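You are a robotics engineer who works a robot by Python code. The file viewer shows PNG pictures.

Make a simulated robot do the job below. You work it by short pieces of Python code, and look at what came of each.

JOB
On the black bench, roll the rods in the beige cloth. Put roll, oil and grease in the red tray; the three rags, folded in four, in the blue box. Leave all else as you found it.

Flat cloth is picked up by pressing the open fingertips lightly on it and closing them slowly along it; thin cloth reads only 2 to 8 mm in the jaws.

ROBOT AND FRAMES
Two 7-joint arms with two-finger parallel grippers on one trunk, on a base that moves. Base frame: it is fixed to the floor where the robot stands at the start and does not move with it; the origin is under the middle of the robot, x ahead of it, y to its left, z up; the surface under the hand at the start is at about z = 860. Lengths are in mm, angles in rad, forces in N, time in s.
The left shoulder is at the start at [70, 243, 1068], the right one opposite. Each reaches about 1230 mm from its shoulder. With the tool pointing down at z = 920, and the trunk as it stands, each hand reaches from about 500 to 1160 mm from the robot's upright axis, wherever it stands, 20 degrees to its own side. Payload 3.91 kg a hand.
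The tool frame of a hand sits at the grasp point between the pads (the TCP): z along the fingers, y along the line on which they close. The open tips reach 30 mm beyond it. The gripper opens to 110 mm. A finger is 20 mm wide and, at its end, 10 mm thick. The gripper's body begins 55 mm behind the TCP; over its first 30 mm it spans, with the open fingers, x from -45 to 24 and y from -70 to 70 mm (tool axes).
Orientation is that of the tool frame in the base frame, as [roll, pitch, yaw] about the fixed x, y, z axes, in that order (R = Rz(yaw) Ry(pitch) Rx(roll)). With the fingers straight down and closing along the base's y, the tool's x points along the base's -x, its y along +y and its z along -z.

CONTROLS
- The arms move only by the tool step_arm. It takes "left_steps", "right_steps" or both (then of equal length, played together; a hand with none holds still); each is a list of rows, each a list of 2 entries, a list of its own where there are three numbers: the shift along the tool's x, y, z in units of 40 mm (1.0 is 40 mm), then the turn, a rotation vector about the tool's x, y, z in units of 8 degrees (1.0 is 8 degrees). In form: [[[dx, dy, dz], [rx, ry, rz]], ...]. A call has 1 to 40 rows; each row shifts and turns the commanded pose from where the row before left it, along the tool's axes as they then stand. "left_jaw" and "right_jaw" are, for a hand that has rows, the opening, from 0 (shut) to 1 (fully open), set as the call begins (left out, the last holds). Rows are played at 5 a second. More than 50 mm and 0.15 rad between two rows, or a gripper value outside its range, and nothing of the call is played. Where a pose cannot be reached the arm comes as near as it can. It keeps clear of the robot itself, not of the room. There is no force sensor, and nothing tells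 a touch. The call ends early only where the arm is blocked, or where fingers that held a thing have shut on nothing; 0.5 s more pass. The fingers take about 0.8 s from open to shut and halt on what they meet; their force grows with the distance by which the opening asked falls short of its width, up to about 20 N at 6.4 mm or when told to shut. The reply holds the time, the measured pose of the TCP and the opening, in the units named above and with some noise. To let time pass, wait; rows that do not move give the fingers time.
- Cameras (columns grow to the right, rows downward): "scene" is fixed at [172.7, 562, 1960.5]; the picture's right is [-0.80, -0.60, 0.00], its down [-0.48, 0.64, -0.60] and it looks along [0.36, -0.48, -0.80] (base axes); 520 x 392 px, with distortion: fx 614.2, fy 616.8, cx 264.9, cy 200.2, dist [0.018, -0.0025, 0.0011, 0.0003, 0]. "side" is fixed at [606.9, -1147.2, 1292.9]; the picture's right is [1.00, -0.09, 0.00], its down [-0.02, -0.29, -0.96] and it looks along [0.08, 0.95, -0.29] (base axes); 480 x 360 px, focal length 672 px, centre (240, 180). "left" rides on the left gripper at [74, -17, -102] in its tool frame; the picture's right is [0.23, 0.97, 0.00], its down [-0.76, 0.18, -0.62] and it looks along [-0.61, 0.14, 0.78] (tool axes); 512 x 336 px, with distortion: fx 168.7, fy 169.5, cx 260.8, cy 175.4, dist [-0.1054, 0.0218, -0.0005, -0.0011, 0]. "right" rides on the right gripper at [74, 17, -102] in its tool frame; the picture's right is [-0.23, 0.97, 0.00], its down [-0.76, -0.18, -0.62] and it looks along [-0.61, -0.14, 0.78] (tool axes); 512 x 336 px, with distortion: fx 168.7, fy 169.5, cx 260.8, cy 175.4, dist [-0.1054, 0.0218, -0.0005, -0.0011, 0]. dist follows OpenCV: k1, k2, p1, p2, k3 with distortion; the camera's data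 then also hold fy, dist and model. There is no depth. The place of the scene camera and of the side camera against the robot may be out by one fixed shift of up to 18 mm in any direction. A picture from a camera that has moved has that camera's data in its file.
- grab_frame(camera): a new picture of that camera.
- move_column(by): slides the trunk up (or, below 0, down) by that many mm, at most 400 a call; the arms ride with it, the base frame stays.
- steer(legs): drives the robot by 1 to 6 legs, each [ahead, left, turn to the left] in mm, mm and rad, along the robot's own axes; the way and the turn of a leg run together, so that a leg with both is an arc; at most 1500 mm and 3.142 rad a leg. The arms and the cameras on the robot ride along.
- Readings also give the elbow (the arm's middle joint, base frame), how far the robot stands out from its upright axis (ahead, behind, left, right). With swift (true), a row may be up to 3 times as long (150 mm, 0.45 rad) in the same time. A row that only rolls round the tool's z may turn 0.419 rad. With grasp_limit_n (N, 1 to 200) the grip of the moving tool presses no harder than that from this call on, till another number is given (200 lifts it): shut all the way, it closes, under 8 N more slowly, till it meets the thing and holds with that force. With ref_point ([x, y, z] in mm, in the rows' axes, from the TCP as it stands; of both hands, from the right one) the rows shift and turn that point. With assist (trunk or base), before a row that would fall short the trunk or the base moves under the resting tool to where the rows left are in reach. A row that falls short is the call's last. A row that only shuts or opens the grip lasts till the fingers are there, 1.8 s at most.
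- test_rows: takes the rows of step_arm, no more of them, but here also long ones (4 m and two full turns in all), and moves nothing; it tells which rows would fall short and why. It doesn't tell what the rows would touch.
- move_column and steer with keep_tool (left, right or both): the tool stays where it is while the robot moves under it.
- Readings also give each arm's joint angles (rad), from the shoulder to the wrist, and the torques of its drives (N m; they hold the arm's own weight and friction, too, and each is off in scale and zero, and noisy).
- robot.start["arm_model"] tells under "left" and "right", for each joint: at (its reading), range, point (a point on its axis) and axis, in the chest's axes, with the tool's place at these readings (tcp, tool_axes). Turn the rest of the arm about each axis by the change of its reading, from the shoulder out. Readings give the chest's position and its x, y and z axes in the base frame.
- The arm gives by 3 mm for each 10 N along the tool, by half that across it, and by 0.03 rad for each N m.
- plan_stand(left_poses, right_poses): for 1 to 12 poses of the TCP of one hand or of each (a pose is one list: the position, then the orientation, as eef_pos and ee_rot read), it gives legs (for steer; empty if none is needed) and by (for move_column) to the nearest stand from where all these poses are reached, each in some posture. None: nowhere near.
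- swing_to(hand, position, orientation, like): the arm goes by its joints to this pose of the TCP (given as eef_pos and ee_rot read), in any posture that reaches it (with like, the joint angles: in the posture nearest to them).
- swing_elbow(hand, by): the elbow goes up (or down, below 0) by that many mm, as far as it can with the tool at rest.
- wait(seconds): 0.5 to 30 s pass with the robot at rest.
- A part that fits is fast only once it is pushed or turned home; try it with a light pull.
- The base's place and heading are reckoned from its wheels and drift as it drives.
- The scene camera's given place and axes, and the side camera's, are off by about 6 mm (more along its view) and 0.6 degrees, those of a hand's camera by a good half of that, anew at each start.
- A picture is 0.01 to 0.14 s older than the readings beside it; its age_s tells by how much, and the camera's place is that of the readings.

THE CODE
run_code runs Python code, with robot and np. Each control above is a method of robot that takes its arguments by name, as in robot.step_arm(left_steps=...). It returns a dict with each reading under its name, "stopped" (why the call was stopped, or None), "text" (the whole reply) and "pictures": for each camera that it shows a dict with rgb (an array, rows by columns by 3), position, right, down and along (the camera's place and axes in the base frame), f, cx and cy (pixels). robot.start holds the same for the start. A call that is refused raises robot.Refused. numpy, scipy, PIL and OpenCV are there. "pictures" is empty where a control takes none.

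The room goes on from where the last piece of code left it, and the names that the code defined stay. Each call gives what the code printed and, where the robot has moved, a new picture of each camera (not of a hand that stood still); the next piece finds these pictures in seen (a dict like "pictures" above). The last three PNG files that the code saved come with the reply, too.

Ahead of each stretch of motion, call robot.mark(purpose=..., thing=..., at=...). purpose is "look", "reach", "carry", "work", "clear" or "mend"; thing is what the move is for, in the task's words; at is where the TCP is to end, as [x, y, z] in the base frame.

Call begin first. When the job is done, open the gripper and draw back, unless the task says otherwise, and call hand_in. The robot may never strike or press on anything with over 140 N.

Request:
begin()

```text
The code runs in /workdir/runs/start0.
time_s: 0.0
left_eef_pos: [849.1, 298.3, 1014.1]
left_ee_rot: [3.14, -0.002, -3.142]
left_gripper_width: 110.0
left_joint angles: [1.745, 0.826, -1.553, 1.583, 1.686, -1.71, 0.766]
left_joint torques: [42.77, -3.09, 17.95, -3.77, 0.18, -0.09, -0.08]
left_elbow: [458.0, 615.0, 1137.0]
right_eef_pos: [611.8, -299.0, 1016.1]
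right_ee_rot: [3.142, 0.0, 3.142]
right_gripper_width: 110.0
right_joint angles: [1.791, 1.119, -1.517, 2.169, -1.356, 1.717, -2.073]
right_joint torques: [34.97, -8.85, 19.45, -2.82, -0.13, 0.05, 0.02]
right_elbow: [332.0, -713.0, 1129.0]
trunk travel left (down, up): [-513.0, 427.0]
robot x, y, heading: [-3.9, 2.1, 0.002]
stands out: [910.0, 270.0, 700.0, 800.0]
chest position: [9.8, -0.5, 1067.2]
chest axes: [[1.0, 0.0001, -0.0092], [-0.0001, 1.0, 0.0005], [0.0092, -0.0005, 1.0]]
at 0 s; pictures: scene, right, left, side
```

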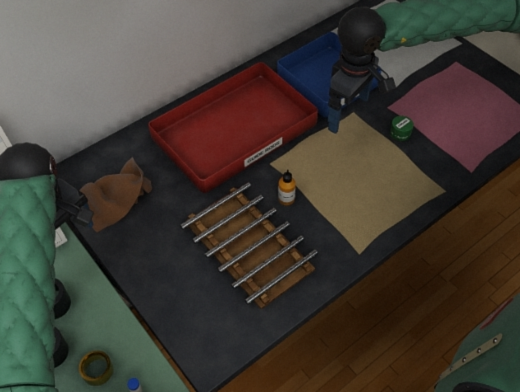

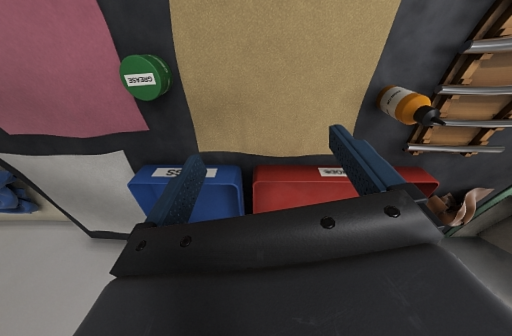

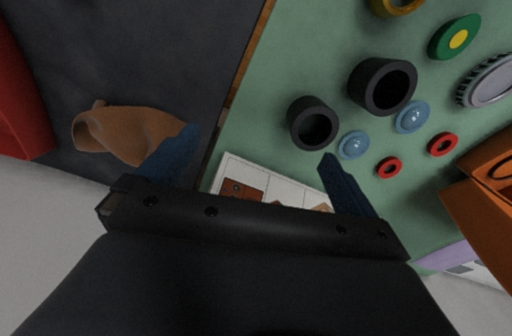

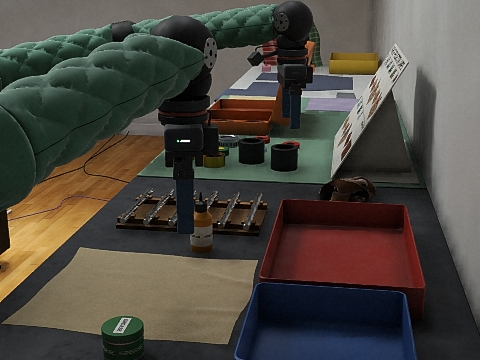

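```python
from PIL import Image
import cv2
P=robot.start['pictures']
print(robot.start.keys())
for k,v in P.items():
    print(k,{a:(b if a!='rgb' else b.shape) for a,b in v.items()})
def save(img,name,s=2,crop=None):
    if crop is not None:
        x0,y0,x1,y1=crop; img=img[y0:y1,x0:x1]
    im=cv2.resize(img,None,fx=s,fy=s,interpolation=cv2.INTER_CUBIC)
    Image.fromarray(im).save(name)
save(P['scene']['rgb'],'scene.png',3)
save(P['side']['rgb'],'side.png',3)
save(P['right']['rgb'],'right.png',3)
print(robot.start['arm_model'])
```

```text
dict_keys(['stopped', 'text', 'time_s', 'left_eef_pos', 'left_ee_rot', 'left_gripper_width', 'left_joint angles', 'left_joint torques', 'left_elbow', 'right_eef_pos', 'right_ee_rot', 'right_gripper_width', 'right_joint angles', 'right_joint torques', 'right_elbow', 'trunk travel left (down, up)', 'robot x, y, heading', 'stands out', 'chest position', 'chest axes', 'pictures', 'arm_model'])
scene {'position': array([ 172.7,  562. , 1960.5]), 'right': array([-0.7995, -0.6006,  0.    ]), 'down': array([-0.482 ,  0.6416, -0.5967]), 'along': array([ 0.3584, -0.4771, -0.8025]), 'f': 614.2, 'cx': 264.9, 'cy': 200.2, 'fy': 616.8, 'dist': array([ 0.018 , -0.0025,  0.0011,  0.0003,  0.    ]), 'model': 'radial', 'age_s': 0.032, 'rgb': (392, 520, 3)}
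right {'position': array([ 538.4, -281.9, 1118.1]), 'right': array([0.228 , 0.9737, 0.0026]), 'down': array([ 0.7615, -0.1799,  0.6226]), 'along': array([ 0.6066, -0.1401, -0.7826]), 'f': 168.7, 'cx': 260.8, 'cy': 175.4, 'fy': 169.5, 'dist': array([-0.1054,  0.0218, -0.0005, -0.0011,  0.    ]), 'model': 'radial', 'age_s': 0.047, 'rgb': (336, 512, 3)}
left {'position': array([ 774.7,  280.7, 1116.7]), 'right': array([-0.2261,  0.9741,  0.0045]), 'down': array([0.7638, 0.1745, 0.6214]), 'along': array([ 0.6046,  0.1439, -0.7835]), 'f': 168.7, 'cx': 260.8, 'cy': 175.4, 'fy': 169.5, 'dist': array([-0.1054,  0.0218, -0.0005, -0.0011,  0.    ]), 'model': 'radial', 'age_s': 0.024, 'rgb': (336, 512, 3)}
side {'position': array([  606.9, -1147.2,  1292.9]), 'right': array([ 0.9964, -0.085 ,  0.    ]), 'down': array([-0.0245, -0.2867, -0.9577]), 'along': array([ 0.0814,  0.9542, -0.2877]), 'f': 671.8, 'cx': 240.0, 'cy': 180.0, 'age_s': 0.036, 'rgb': (360, 480, 3)}
{'left': {'at': [1.74498, 0.82554, -1.55369, 1.58389, 1.68581, -1.71007, 0.76707], 'range': [[-1.15192, 2.96706], [-0.40143, 2.56563], [-2.56563, 2.56563], [0.03491, 2.51327], [-2.86234, 2.86234], [-2.00713, 2.00713], [-3.00197, 3.00197]], 'point': [[60.2, 156.4, 1.2], [60.2, 243.0, 1.2], [168.4, 362.3, 21.2], [447.5, 615.4, 73.5], [586.1, 532.5, 102.0], [827.3, 299.1, 152.7], [828.2, 299.2, 97.7]], 'axis': [[0.0, -1.0, 0.0005], [-0.1823, 0.0005, 0.9832], [-0.6668, -0.735, -0.1233], [0.1947, -0.0121, -0.9808], [-0.7106, 0.6875, -0.1495], [-0.694, -0.7199, -0.0119], [-0.0161, -0.0011, 0.9999]], 'slides': [False, False, False, False, False, False, False], 'tcp': [830.4, 299.3, -37.2], 'tool_axes': [[-0.9999, 0.0001, -0.0161], [0.0001, 1.0, 0.0011], [0.0161, 0.0011, -0.9999]]}, 'right': {'at': [1.79123, 1.11911, -1.51739, 2.16927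, -1.35612, 1.7181, -2.0731], 'range': [[-1.15192, 2.96706], [-0.40143, 2.56563], [-2.56563, 2.56563], [0.03491, 2.51327], [-2.86234, 2.86234], [-2.00713, 2.00713], [-3.00197, 3.00197]], 'point': [[60.2, -155.3, 1.4], [60.2, -242.0, 1.4], [129.1, -387.9, 17.6], [322.0, -712.3, 64.9], [428.7, -592.3, 98.2], [589.4, -298.0, 150.9], [590.4, -298.0, 95.9]], 'axis': [[0.0, -1.0, 0.0005], [0.2276, -0.0005, -0.9738], [0.425, -0.8997, 0.0998], [-0.274, -0.0228, 0.9615], [0.4733, 0.8671, 0.1555], [-0.8763, 0.4814, -0.0168], [0.019, -0.0004, -0.9998]], 'slides': [False, False, False, False, False, False, False], 'tcp': [593.0, -298.0, -39.0], 'tool_axes': [[-0.9998, -0.0001, -0.019], [-0.0001, 1.0, -0.0004], [0.019, -0.0004, -0.9998]]}}
at 0 s; pictures: scene.png, side.png, right.png
```

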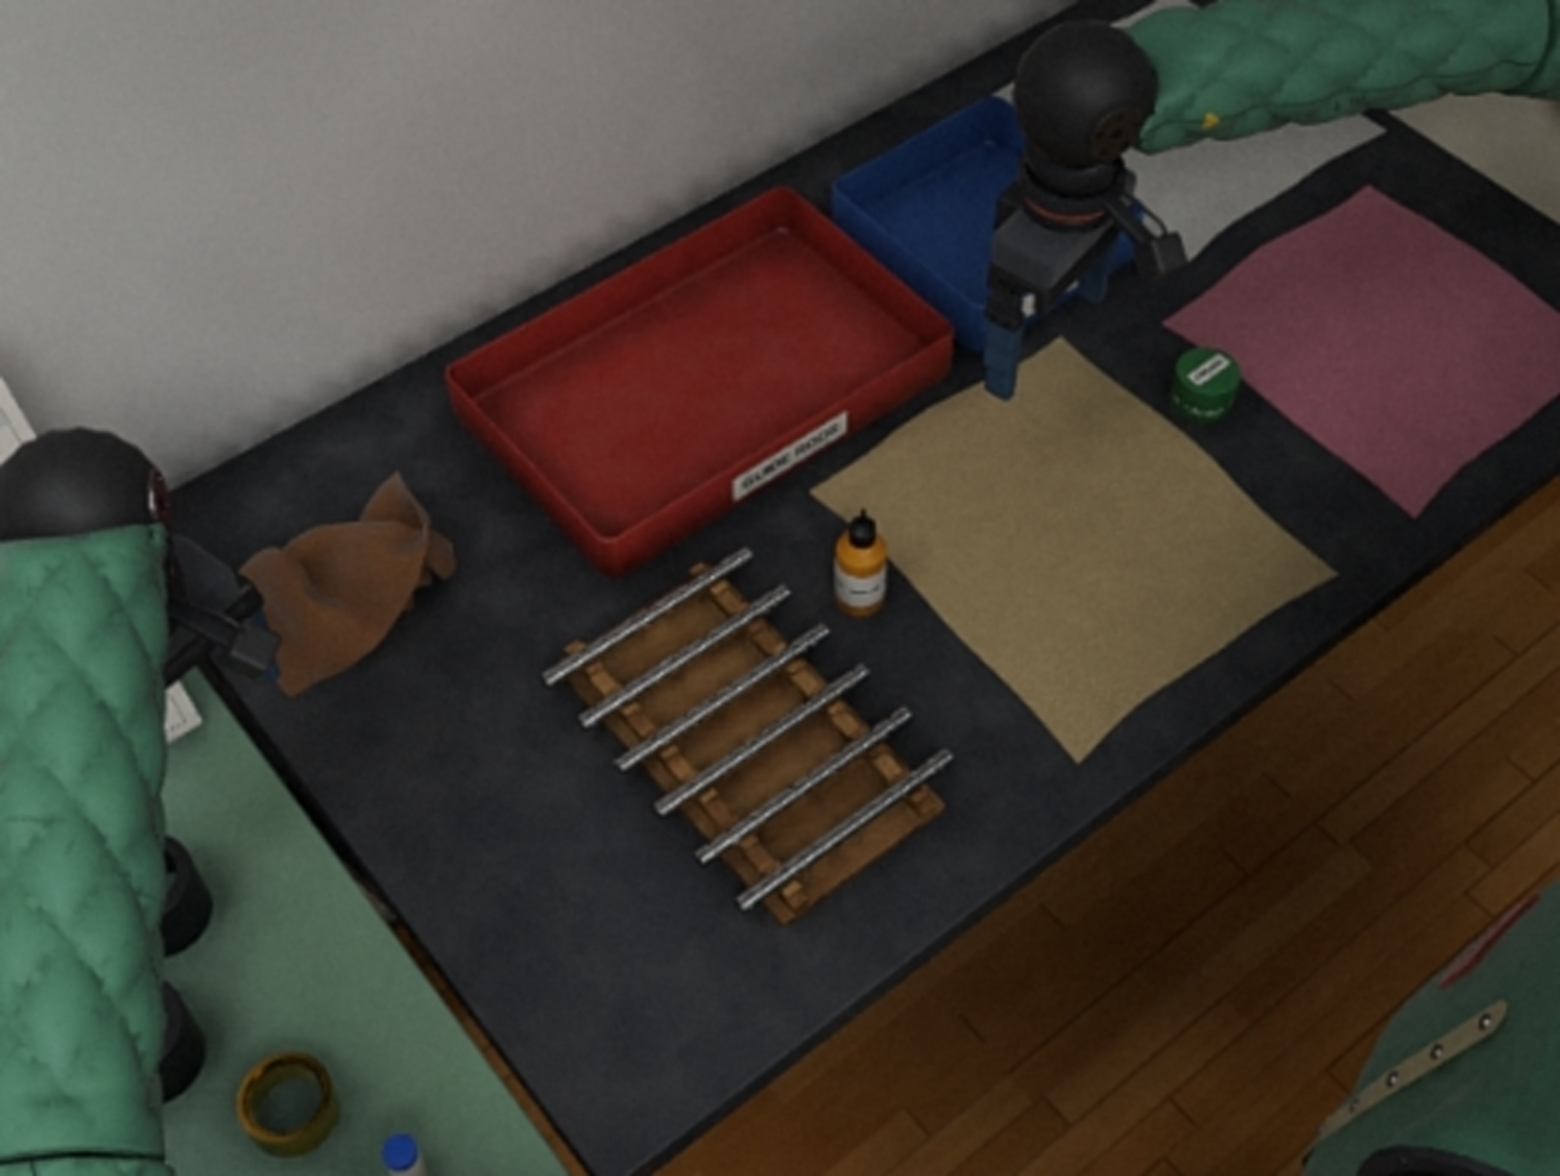

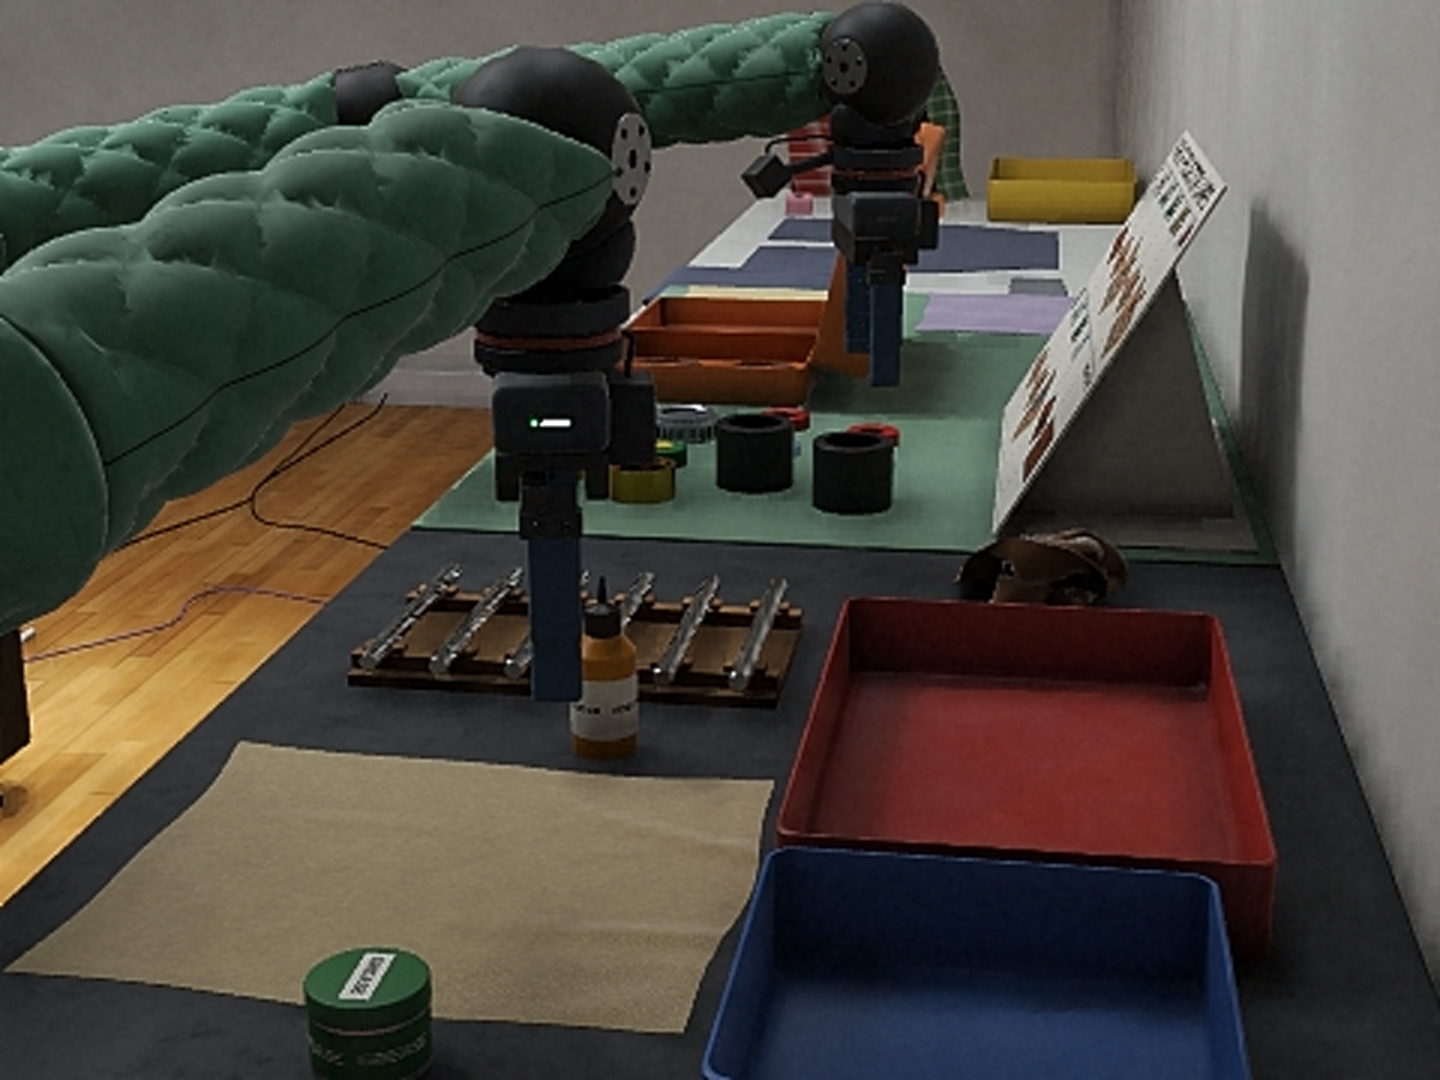

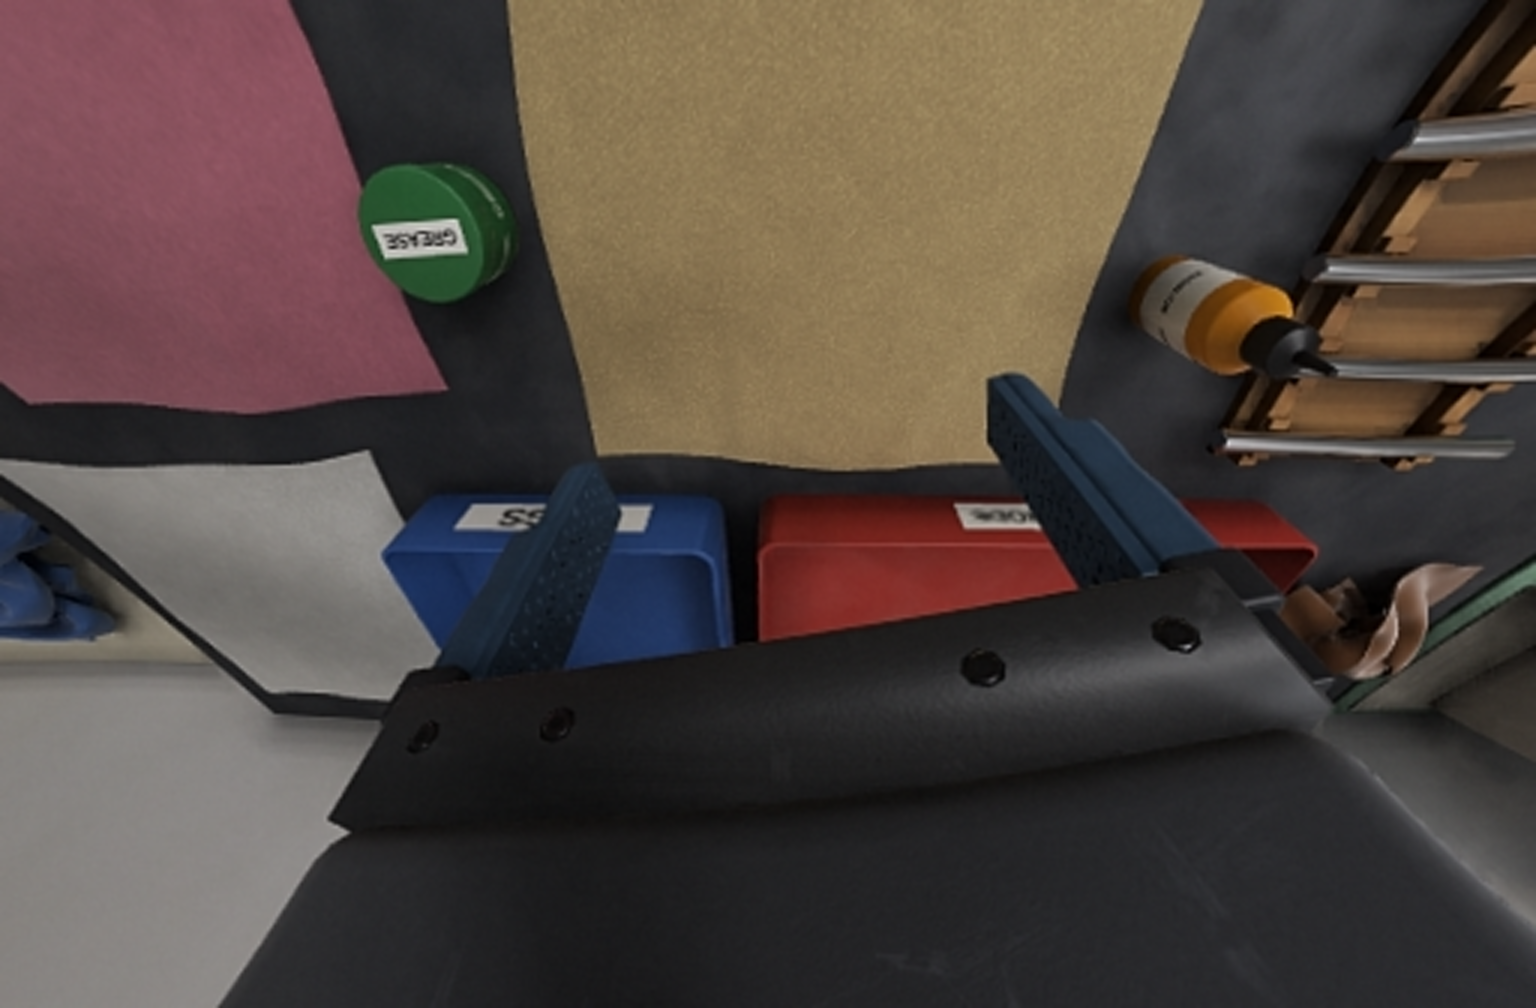

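```python
from scipy.spatial.transform import Rotation as Rot
def proj(c,pts):
    pts=np.asarray(pts,float); d=pts-c['position']
    X=d@c['right'];Y=d@c['down'];Z=d@c['along']
    x=X/Z;y=Y/Z
    if 'dist' in c:
        k1,k2,p1,p2,k3=c['dist']; r2=x*x+y*y
        rad=1+k1*r2+k2*r2**2+k3*r2**3
        x,y=x*rad+2*p1*x*y+p2*(r2+2*x*x), y*rad+p1*(r2+2*y*y)+2*p2*x*y
    u=c['f']*x+c['cx'];v=c.get('fy',c['f'])*y+c['cy']
    u=np.where(Z>1,u,-1e4)
    return np.stack([u,v],-1)
def ray(c,u,v):
    xd=(u-c['cx'])/c['f'];yd=(v-c['cy'])/c.get('fy',c['f']);x,y=xd,yd
    if 'dist' in c:
        k1,k2,p1,p2,k3=c['dist']
        for _ in range(50):
            r2=x*x+y*y;rad=1+k1*r2+k2*r2**2+k3*r2**3
            x=(xd-2*p1*x*y-p2*(r2+2*x*x))/rad;y=(yd-p1*(r2+2*y*y)-2*p2*x*y)/rad
    d=x*c['right']+y*c['down']+c['along'];return d/np.linalg.norm(d)
def hit(c,u,v,z=860):
    d=ray(c,u,v);return c['position']+d*(z-c['position'][2])/d[2]
def tri(obs):
    A=np.zeros((3,3));b=np.zeros(3)
    for c,u,v in obs:
        d=ray(c,u,v);M=np.eye(3)-np.outer(d,d);A+=M;b+=M@c['position']
    p=np.linalg.solve(A,b)
    return p,[float(np.linalg.norm(np.cross(p-c['position'],ray(c,u,v)))) for c,u,v in obs]
def ortho(c,name,xr=(300,1150),yr=(-1200,400),z=860,s=1.0,grid=100,gain=1.0):
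    xs=np.arange(xr[1],xr[0],-1/s);ys=np.arange(yr[1],yr[0],-1/s)
    Y,X=np.meshgrid(ys,xs);pts=np.stack([X,Y,np.full_like(X,z)],-1)
    uv=proj(c,pts).astype(np.float32)
    im=cv2.remap(c['rgb'],uv[...,0],uv[...,1],cv2.INTER_CUBIC)
    im=np.clip(im.astype(float)*gain,0,255).astype(np.uint8)
    ov=im.copy()
    if grid:
        for x in range(int(np.ceil(xr[0]/grid))*grid,xr[1],grid):
            r=int((xr[1]-x)*s);cv2.line(ov,(0,r),(im.shape[1],r),(0,255,255),1)
        for y in range(int(np.ceil(yr[0]/grid))*grid,yr[1],grid):
            r=int((yr[1]-y)*s);cv2.line(ov,(r,0),(r,im.shape[0]),(0,255,255),1)
        im=cv2.addWeighted(im,0.75,ov,0.25,0)
        for x in range(int(np.ceil(xr[0]/grid))*grid,xr[1],grid):
            r=int((xr[1]-x)*s);cv2.putText(im,str(x),(2,r-2),0,0.45,(255,255,0),1)
        for y in range(int(np.ceil(yr[0]/grid))*grid,yr[1],grid):
            r=int((yr[1]-y)*s);cv2.putText(im,str(y),(r+2,12),0,0.45,(255,255,0),1)
    if name: Image.fromarray(im).save(name)
    return im
ortho(P['scene'],'o1.png',gain=1.4);ortho(P['right'],'o2.png',yr=(-1400,200));save(P['left']['rgb'],'left.png',3)
```

```text
at 0 s; pictures: o1.png, o2.png, left.png
```

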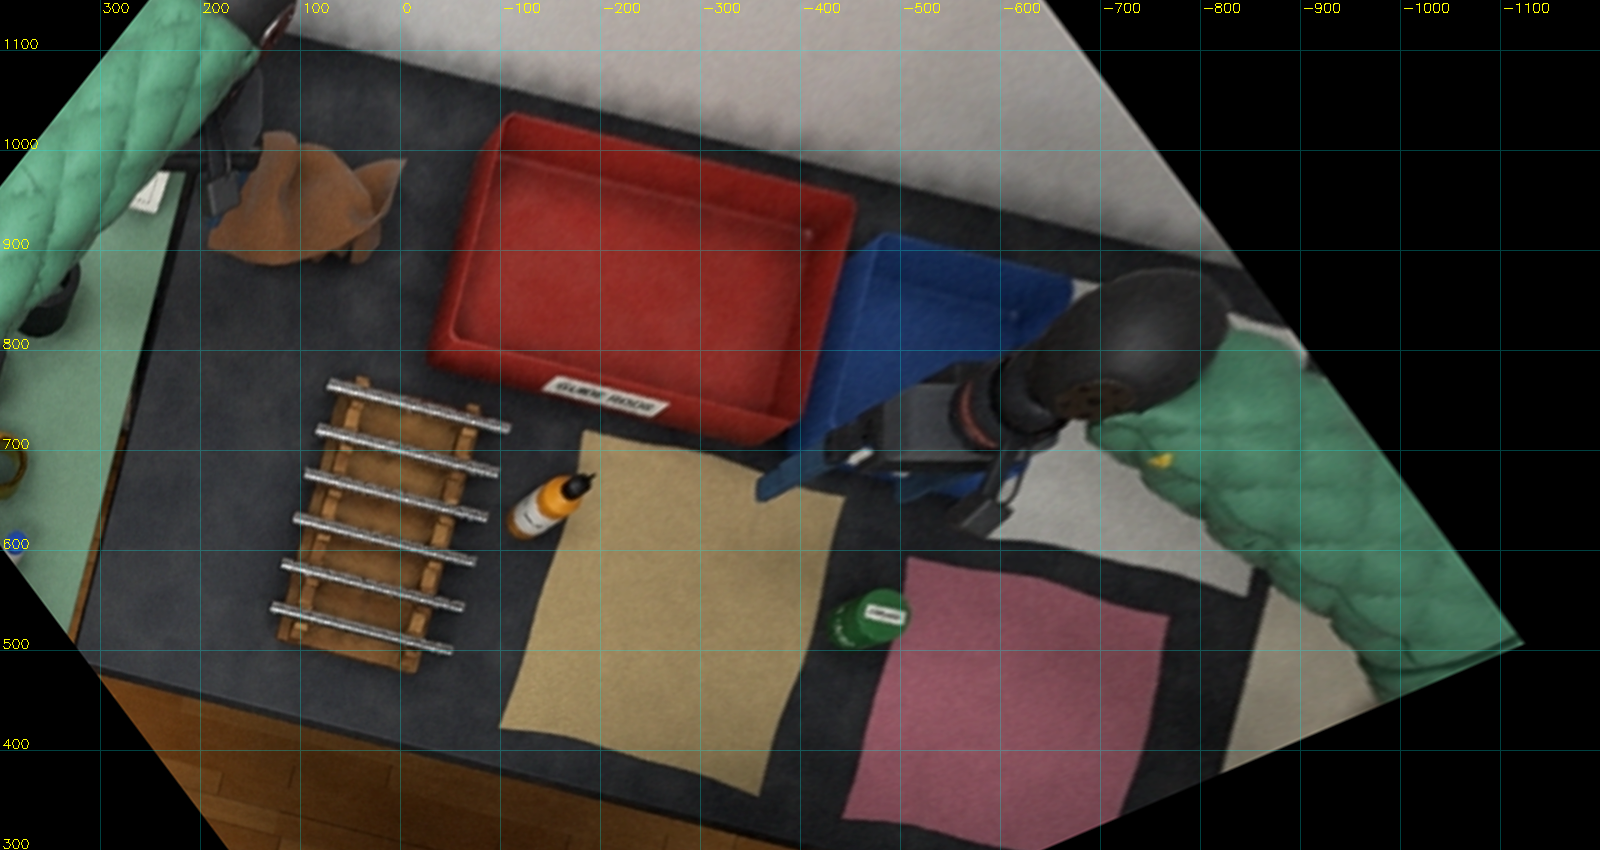

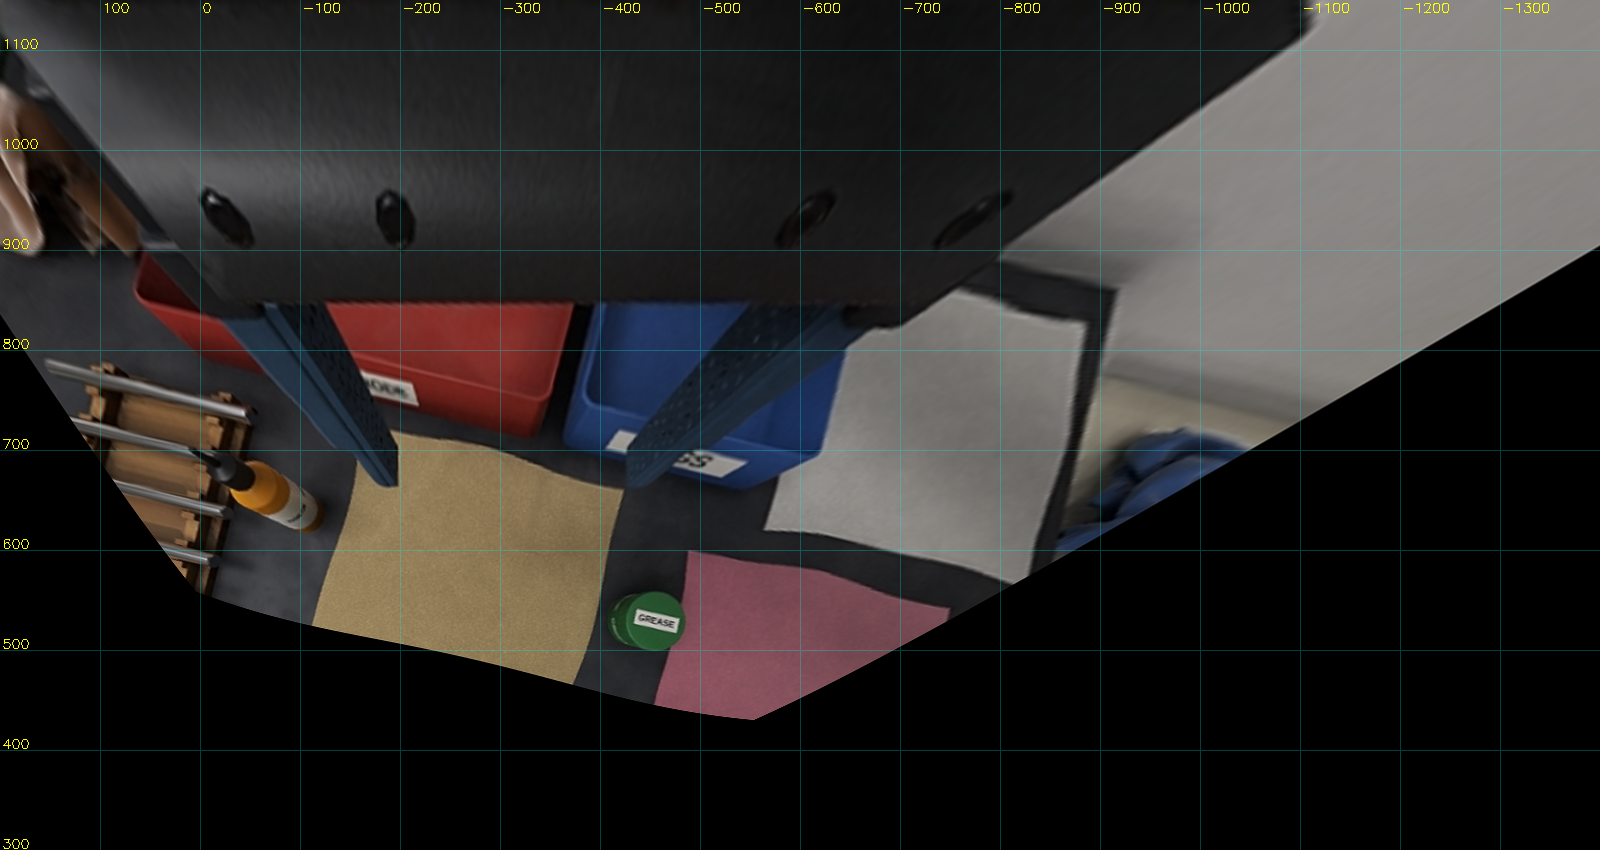

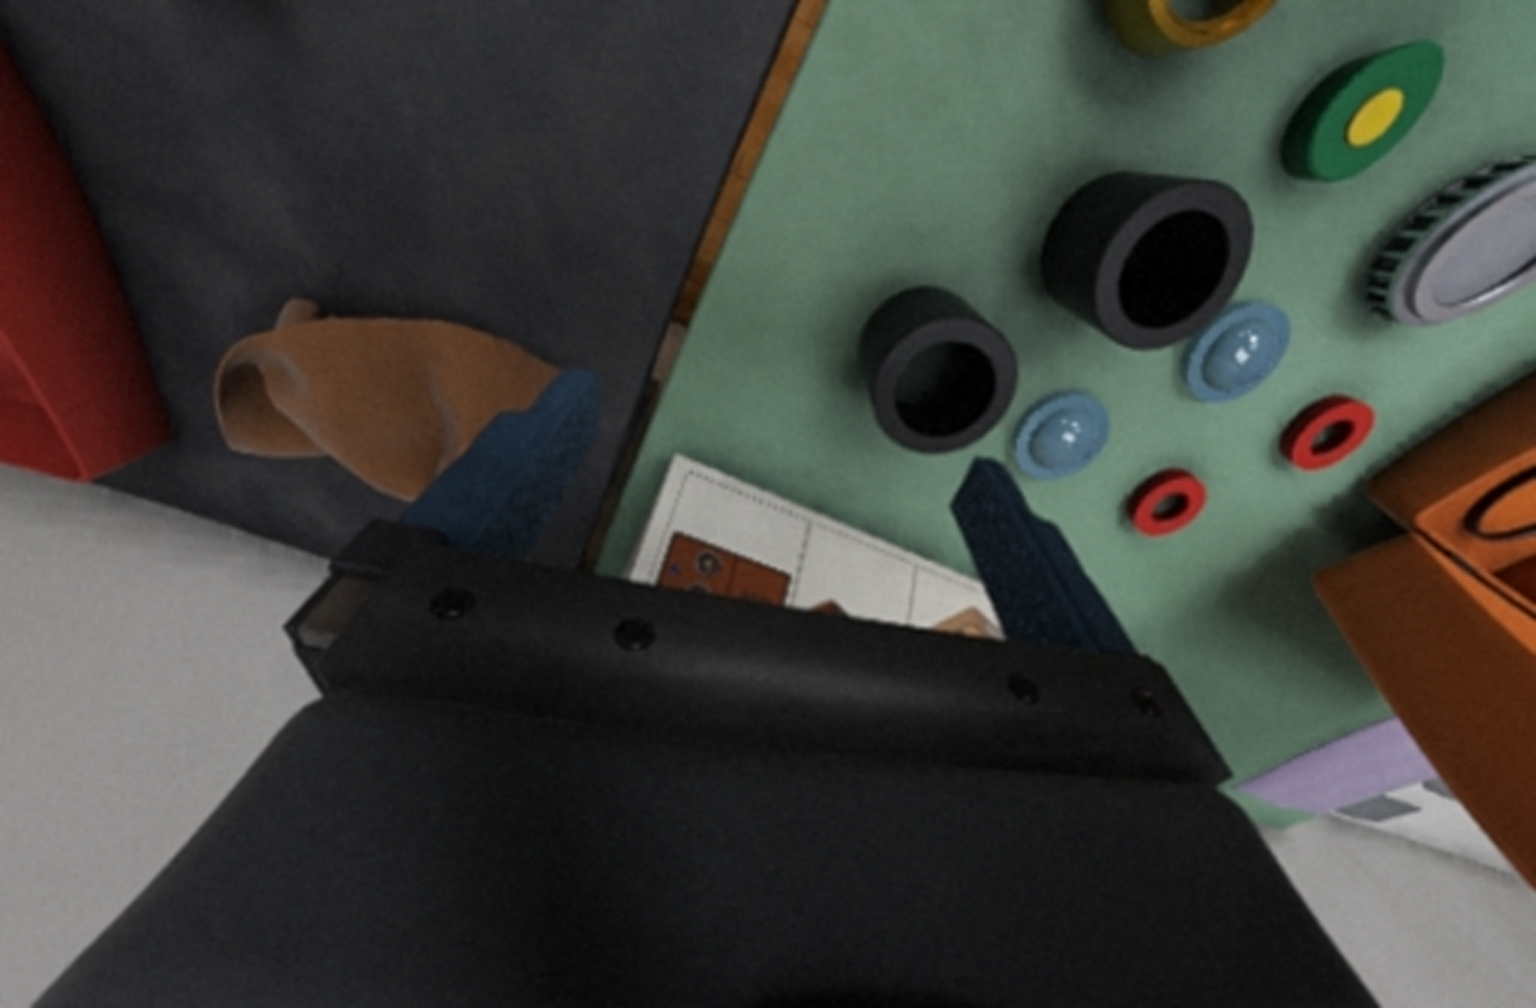

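```python
def grab(cam,n=1):
    ims=[]
    for i in range(n):
        r=robot.grab_frame(camera=cam);c=dict(r['pictures'][cam]);ims.append(c['rgb'].astype(float))
    c['rgb']=np.clip(np.mean(ims,0),0,255).round().astype(np.uint8);c['f32']=np.mean(ims,0)
    return c
S0={k:grab(k,5) for k in ['scene','side','right','left']}
r=robot.grab_frame(camera='scene');print(r['text'])
def zoom(c,name,crop,s=6,gain=1.0,step=10,marks=None,gamma=1.0):
    x0,y0,x1,y1=crop
    M=np.array([[1/s,0,x0-0.5+0.5/s],[0,1/s,y0-0.5+0.5/s]])
    src=c.get('f32',c['rgb']).astype(np.float32)
    im=cv2.warpAffine(src,M,(int((x1-x0)*s),int((y1-y0)*s)),flags=cv2.INTER_CUBIC|cv2.WARP_INVERSE_MAP)
    im=(255*np.clip(im*gain/255,0,1)**gamma).astype(np.uint8)
    if step:
        for x in range(int(np.ceil(x0/step))*step,x1,step):
            X=int((x-x0+0.5)*s);cv2.line(im,(X,0),(X,6),(255,255,0),1);cv2.putText(im,str(x),(X-12,18),0,0.38,(255,255,0),1)
        for y in range(int(np.ceil(y0/step))*step,y1,step):
            Y=int((y-y0+0.5)*s);cv2.line(im,(0,Y),(6,Y),(255,255,0),1);cv2.putText(im,str(y),(8,Y+4),0,0.38,(255,255,0),1)
    if marks is not None:
        for u,v in marks:
            cv2.circle(im,(int((u-x0+0.5)*s),int((v-y0+0.5)*s)),2,(0,255,255),-1)
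    if name: Image.fromarray(im).save(name)
    return im
zoom(S0['scene'],'a.png',(130,100,390,320),6,1.5)
zoom(S0['side'],'b.png',(90,150,400,290),5,1.5)
zoom(S0['scene'],'c.png',(50,130,180,250),9,1.8)
```

```text
taken
at 0 s; pictures: a.png, b.png, c.png
```

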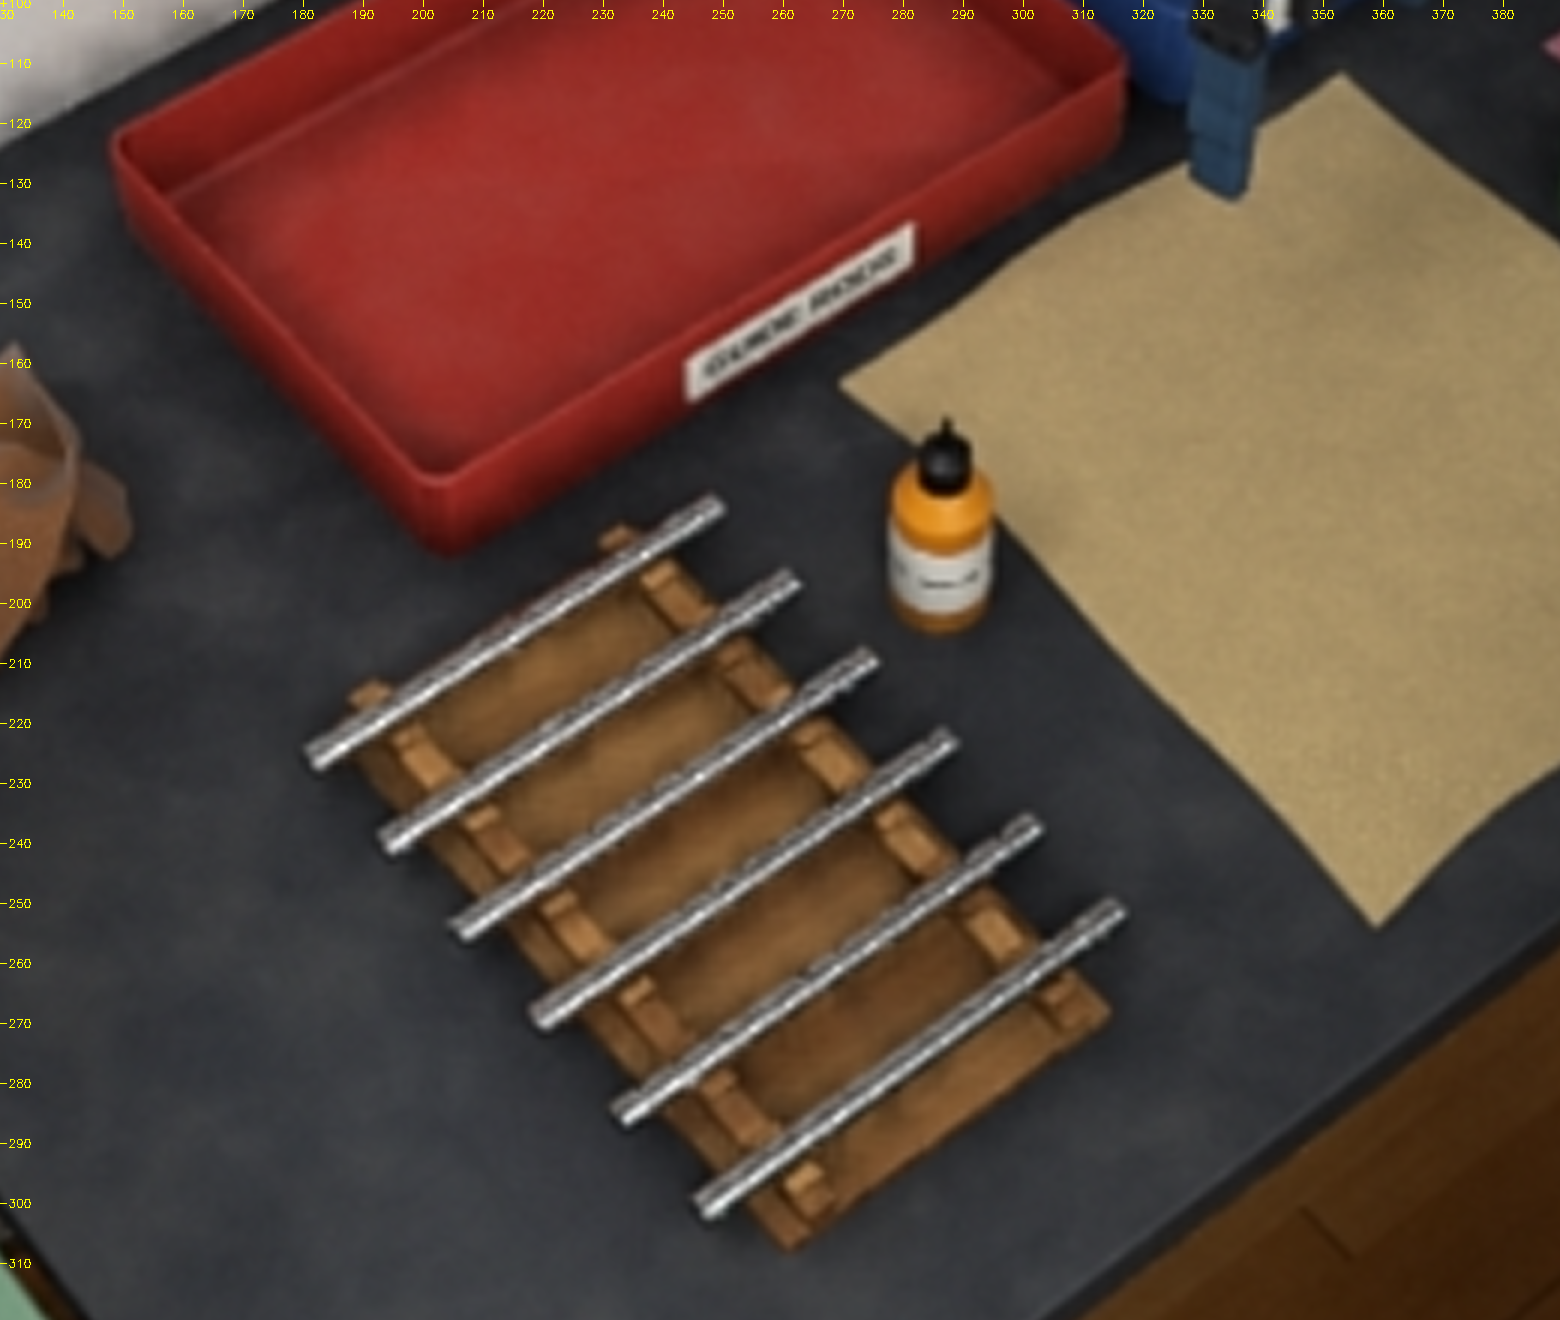

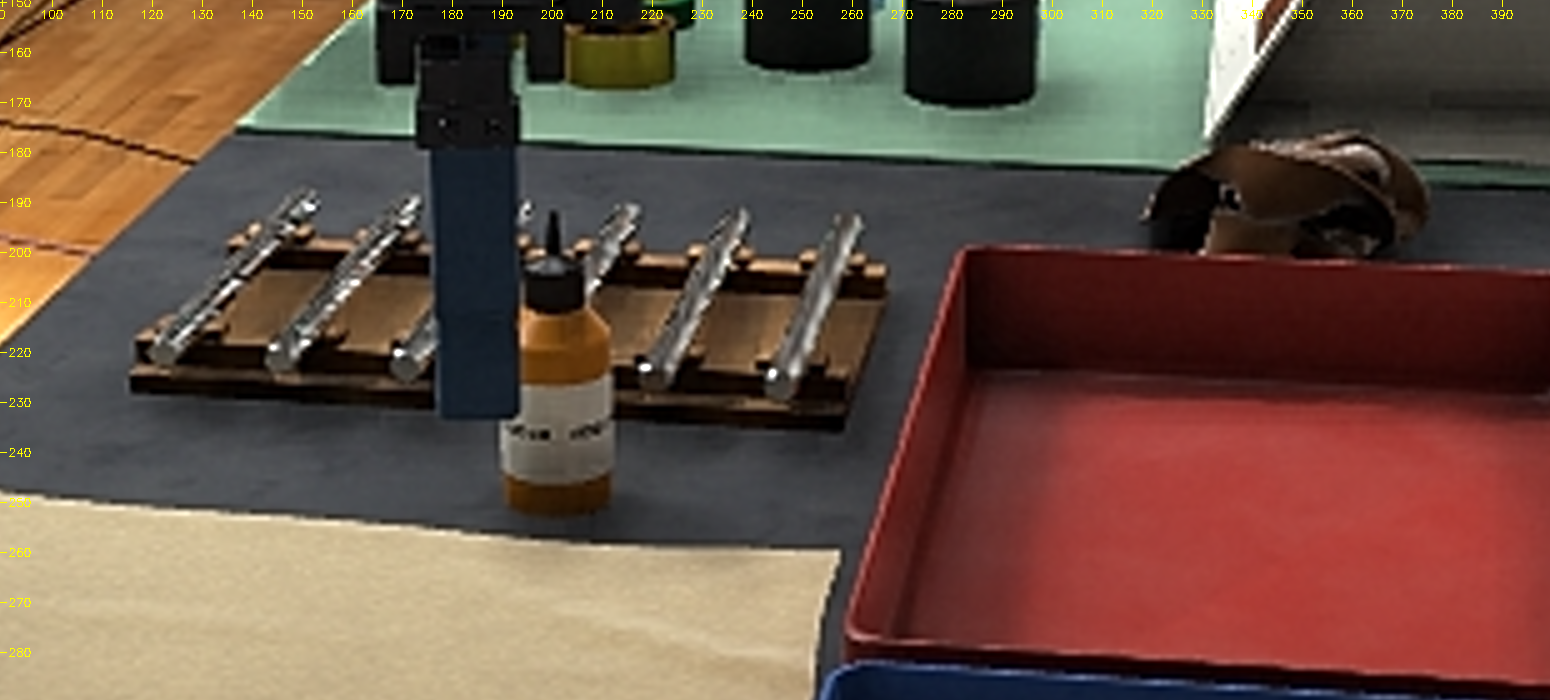

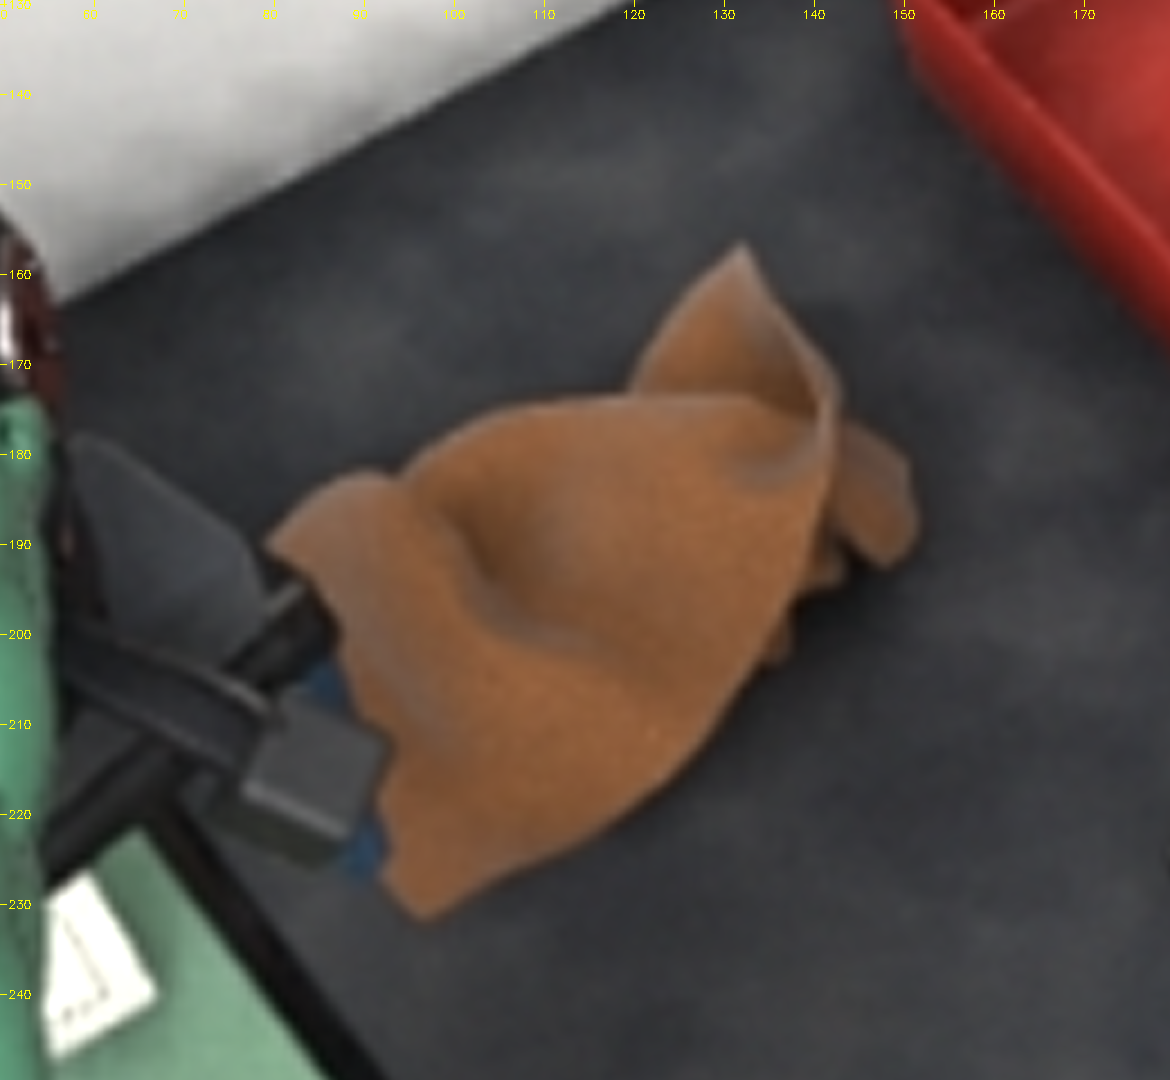

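```python
def pose(r,h):
    return np.array(r[h+'_eef_pos'],float),Rot.from_euler('xyz',r[h+'_ee_rot']).as_matrix()
def tips(r,h,w=None):
    p,R=pose(r,h); w=r[h+'_gripper_width'] if w is None else w
    return np.array([p+R@np.array([sx*10,sy*(w/2+t),30]) for sy in(-1,1) for t in (0,10) for sx in (-1,1)])
def tiles(c,pts,name,hw=14,s=10,gain=1.4,marks=None,cols=5):
    ims=[]
    for (u,v) in pts:
        u=int(round(u));v=int(round(v))
        ims.append(zoom(c,None,(u-hw,v-hw,u+hw,v+hw),s,gain,step=5,marks=marks))
    while len(ims)%cols: ims.append(np.zeros_like(ims[0]))
    im=np.vstack([np.hstack(ims[i:i+cols]) for i in range(0,len(ims),cols)])
    if name: Image.fromarray(im).save(name)
    return im
st=robot.start
mk=lambda c:np.vstack([proj(c,tips(st,'right')),proj(c,tips(st,'left'))])
tiles(S0['scene'],[(334,128),(364,96),(445,191),(388,108),(456,62),(472,172),(462,43),(401,125),(132,157),(96,231)],'a.png',marks=mk(S0['scene']))
tiles(S0['side'],[(185,230),(291,122),(80,247),(10,323),(228,343),(122,325),(283,200),(405,205),(260,277),(424,286)],'b.png',marks=mk(S0['side']))
tiles(S0['right'],[(197,158),(334,128),(198,152),(149,130),(9,134),(123,150),(445,124),(405,147),(503,149),(140,78)],'c.png',marks=proj(S0['right'],tips(st,'right')))
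```

```text
at 0 s; pictures: a.png, b.png, c.png
```

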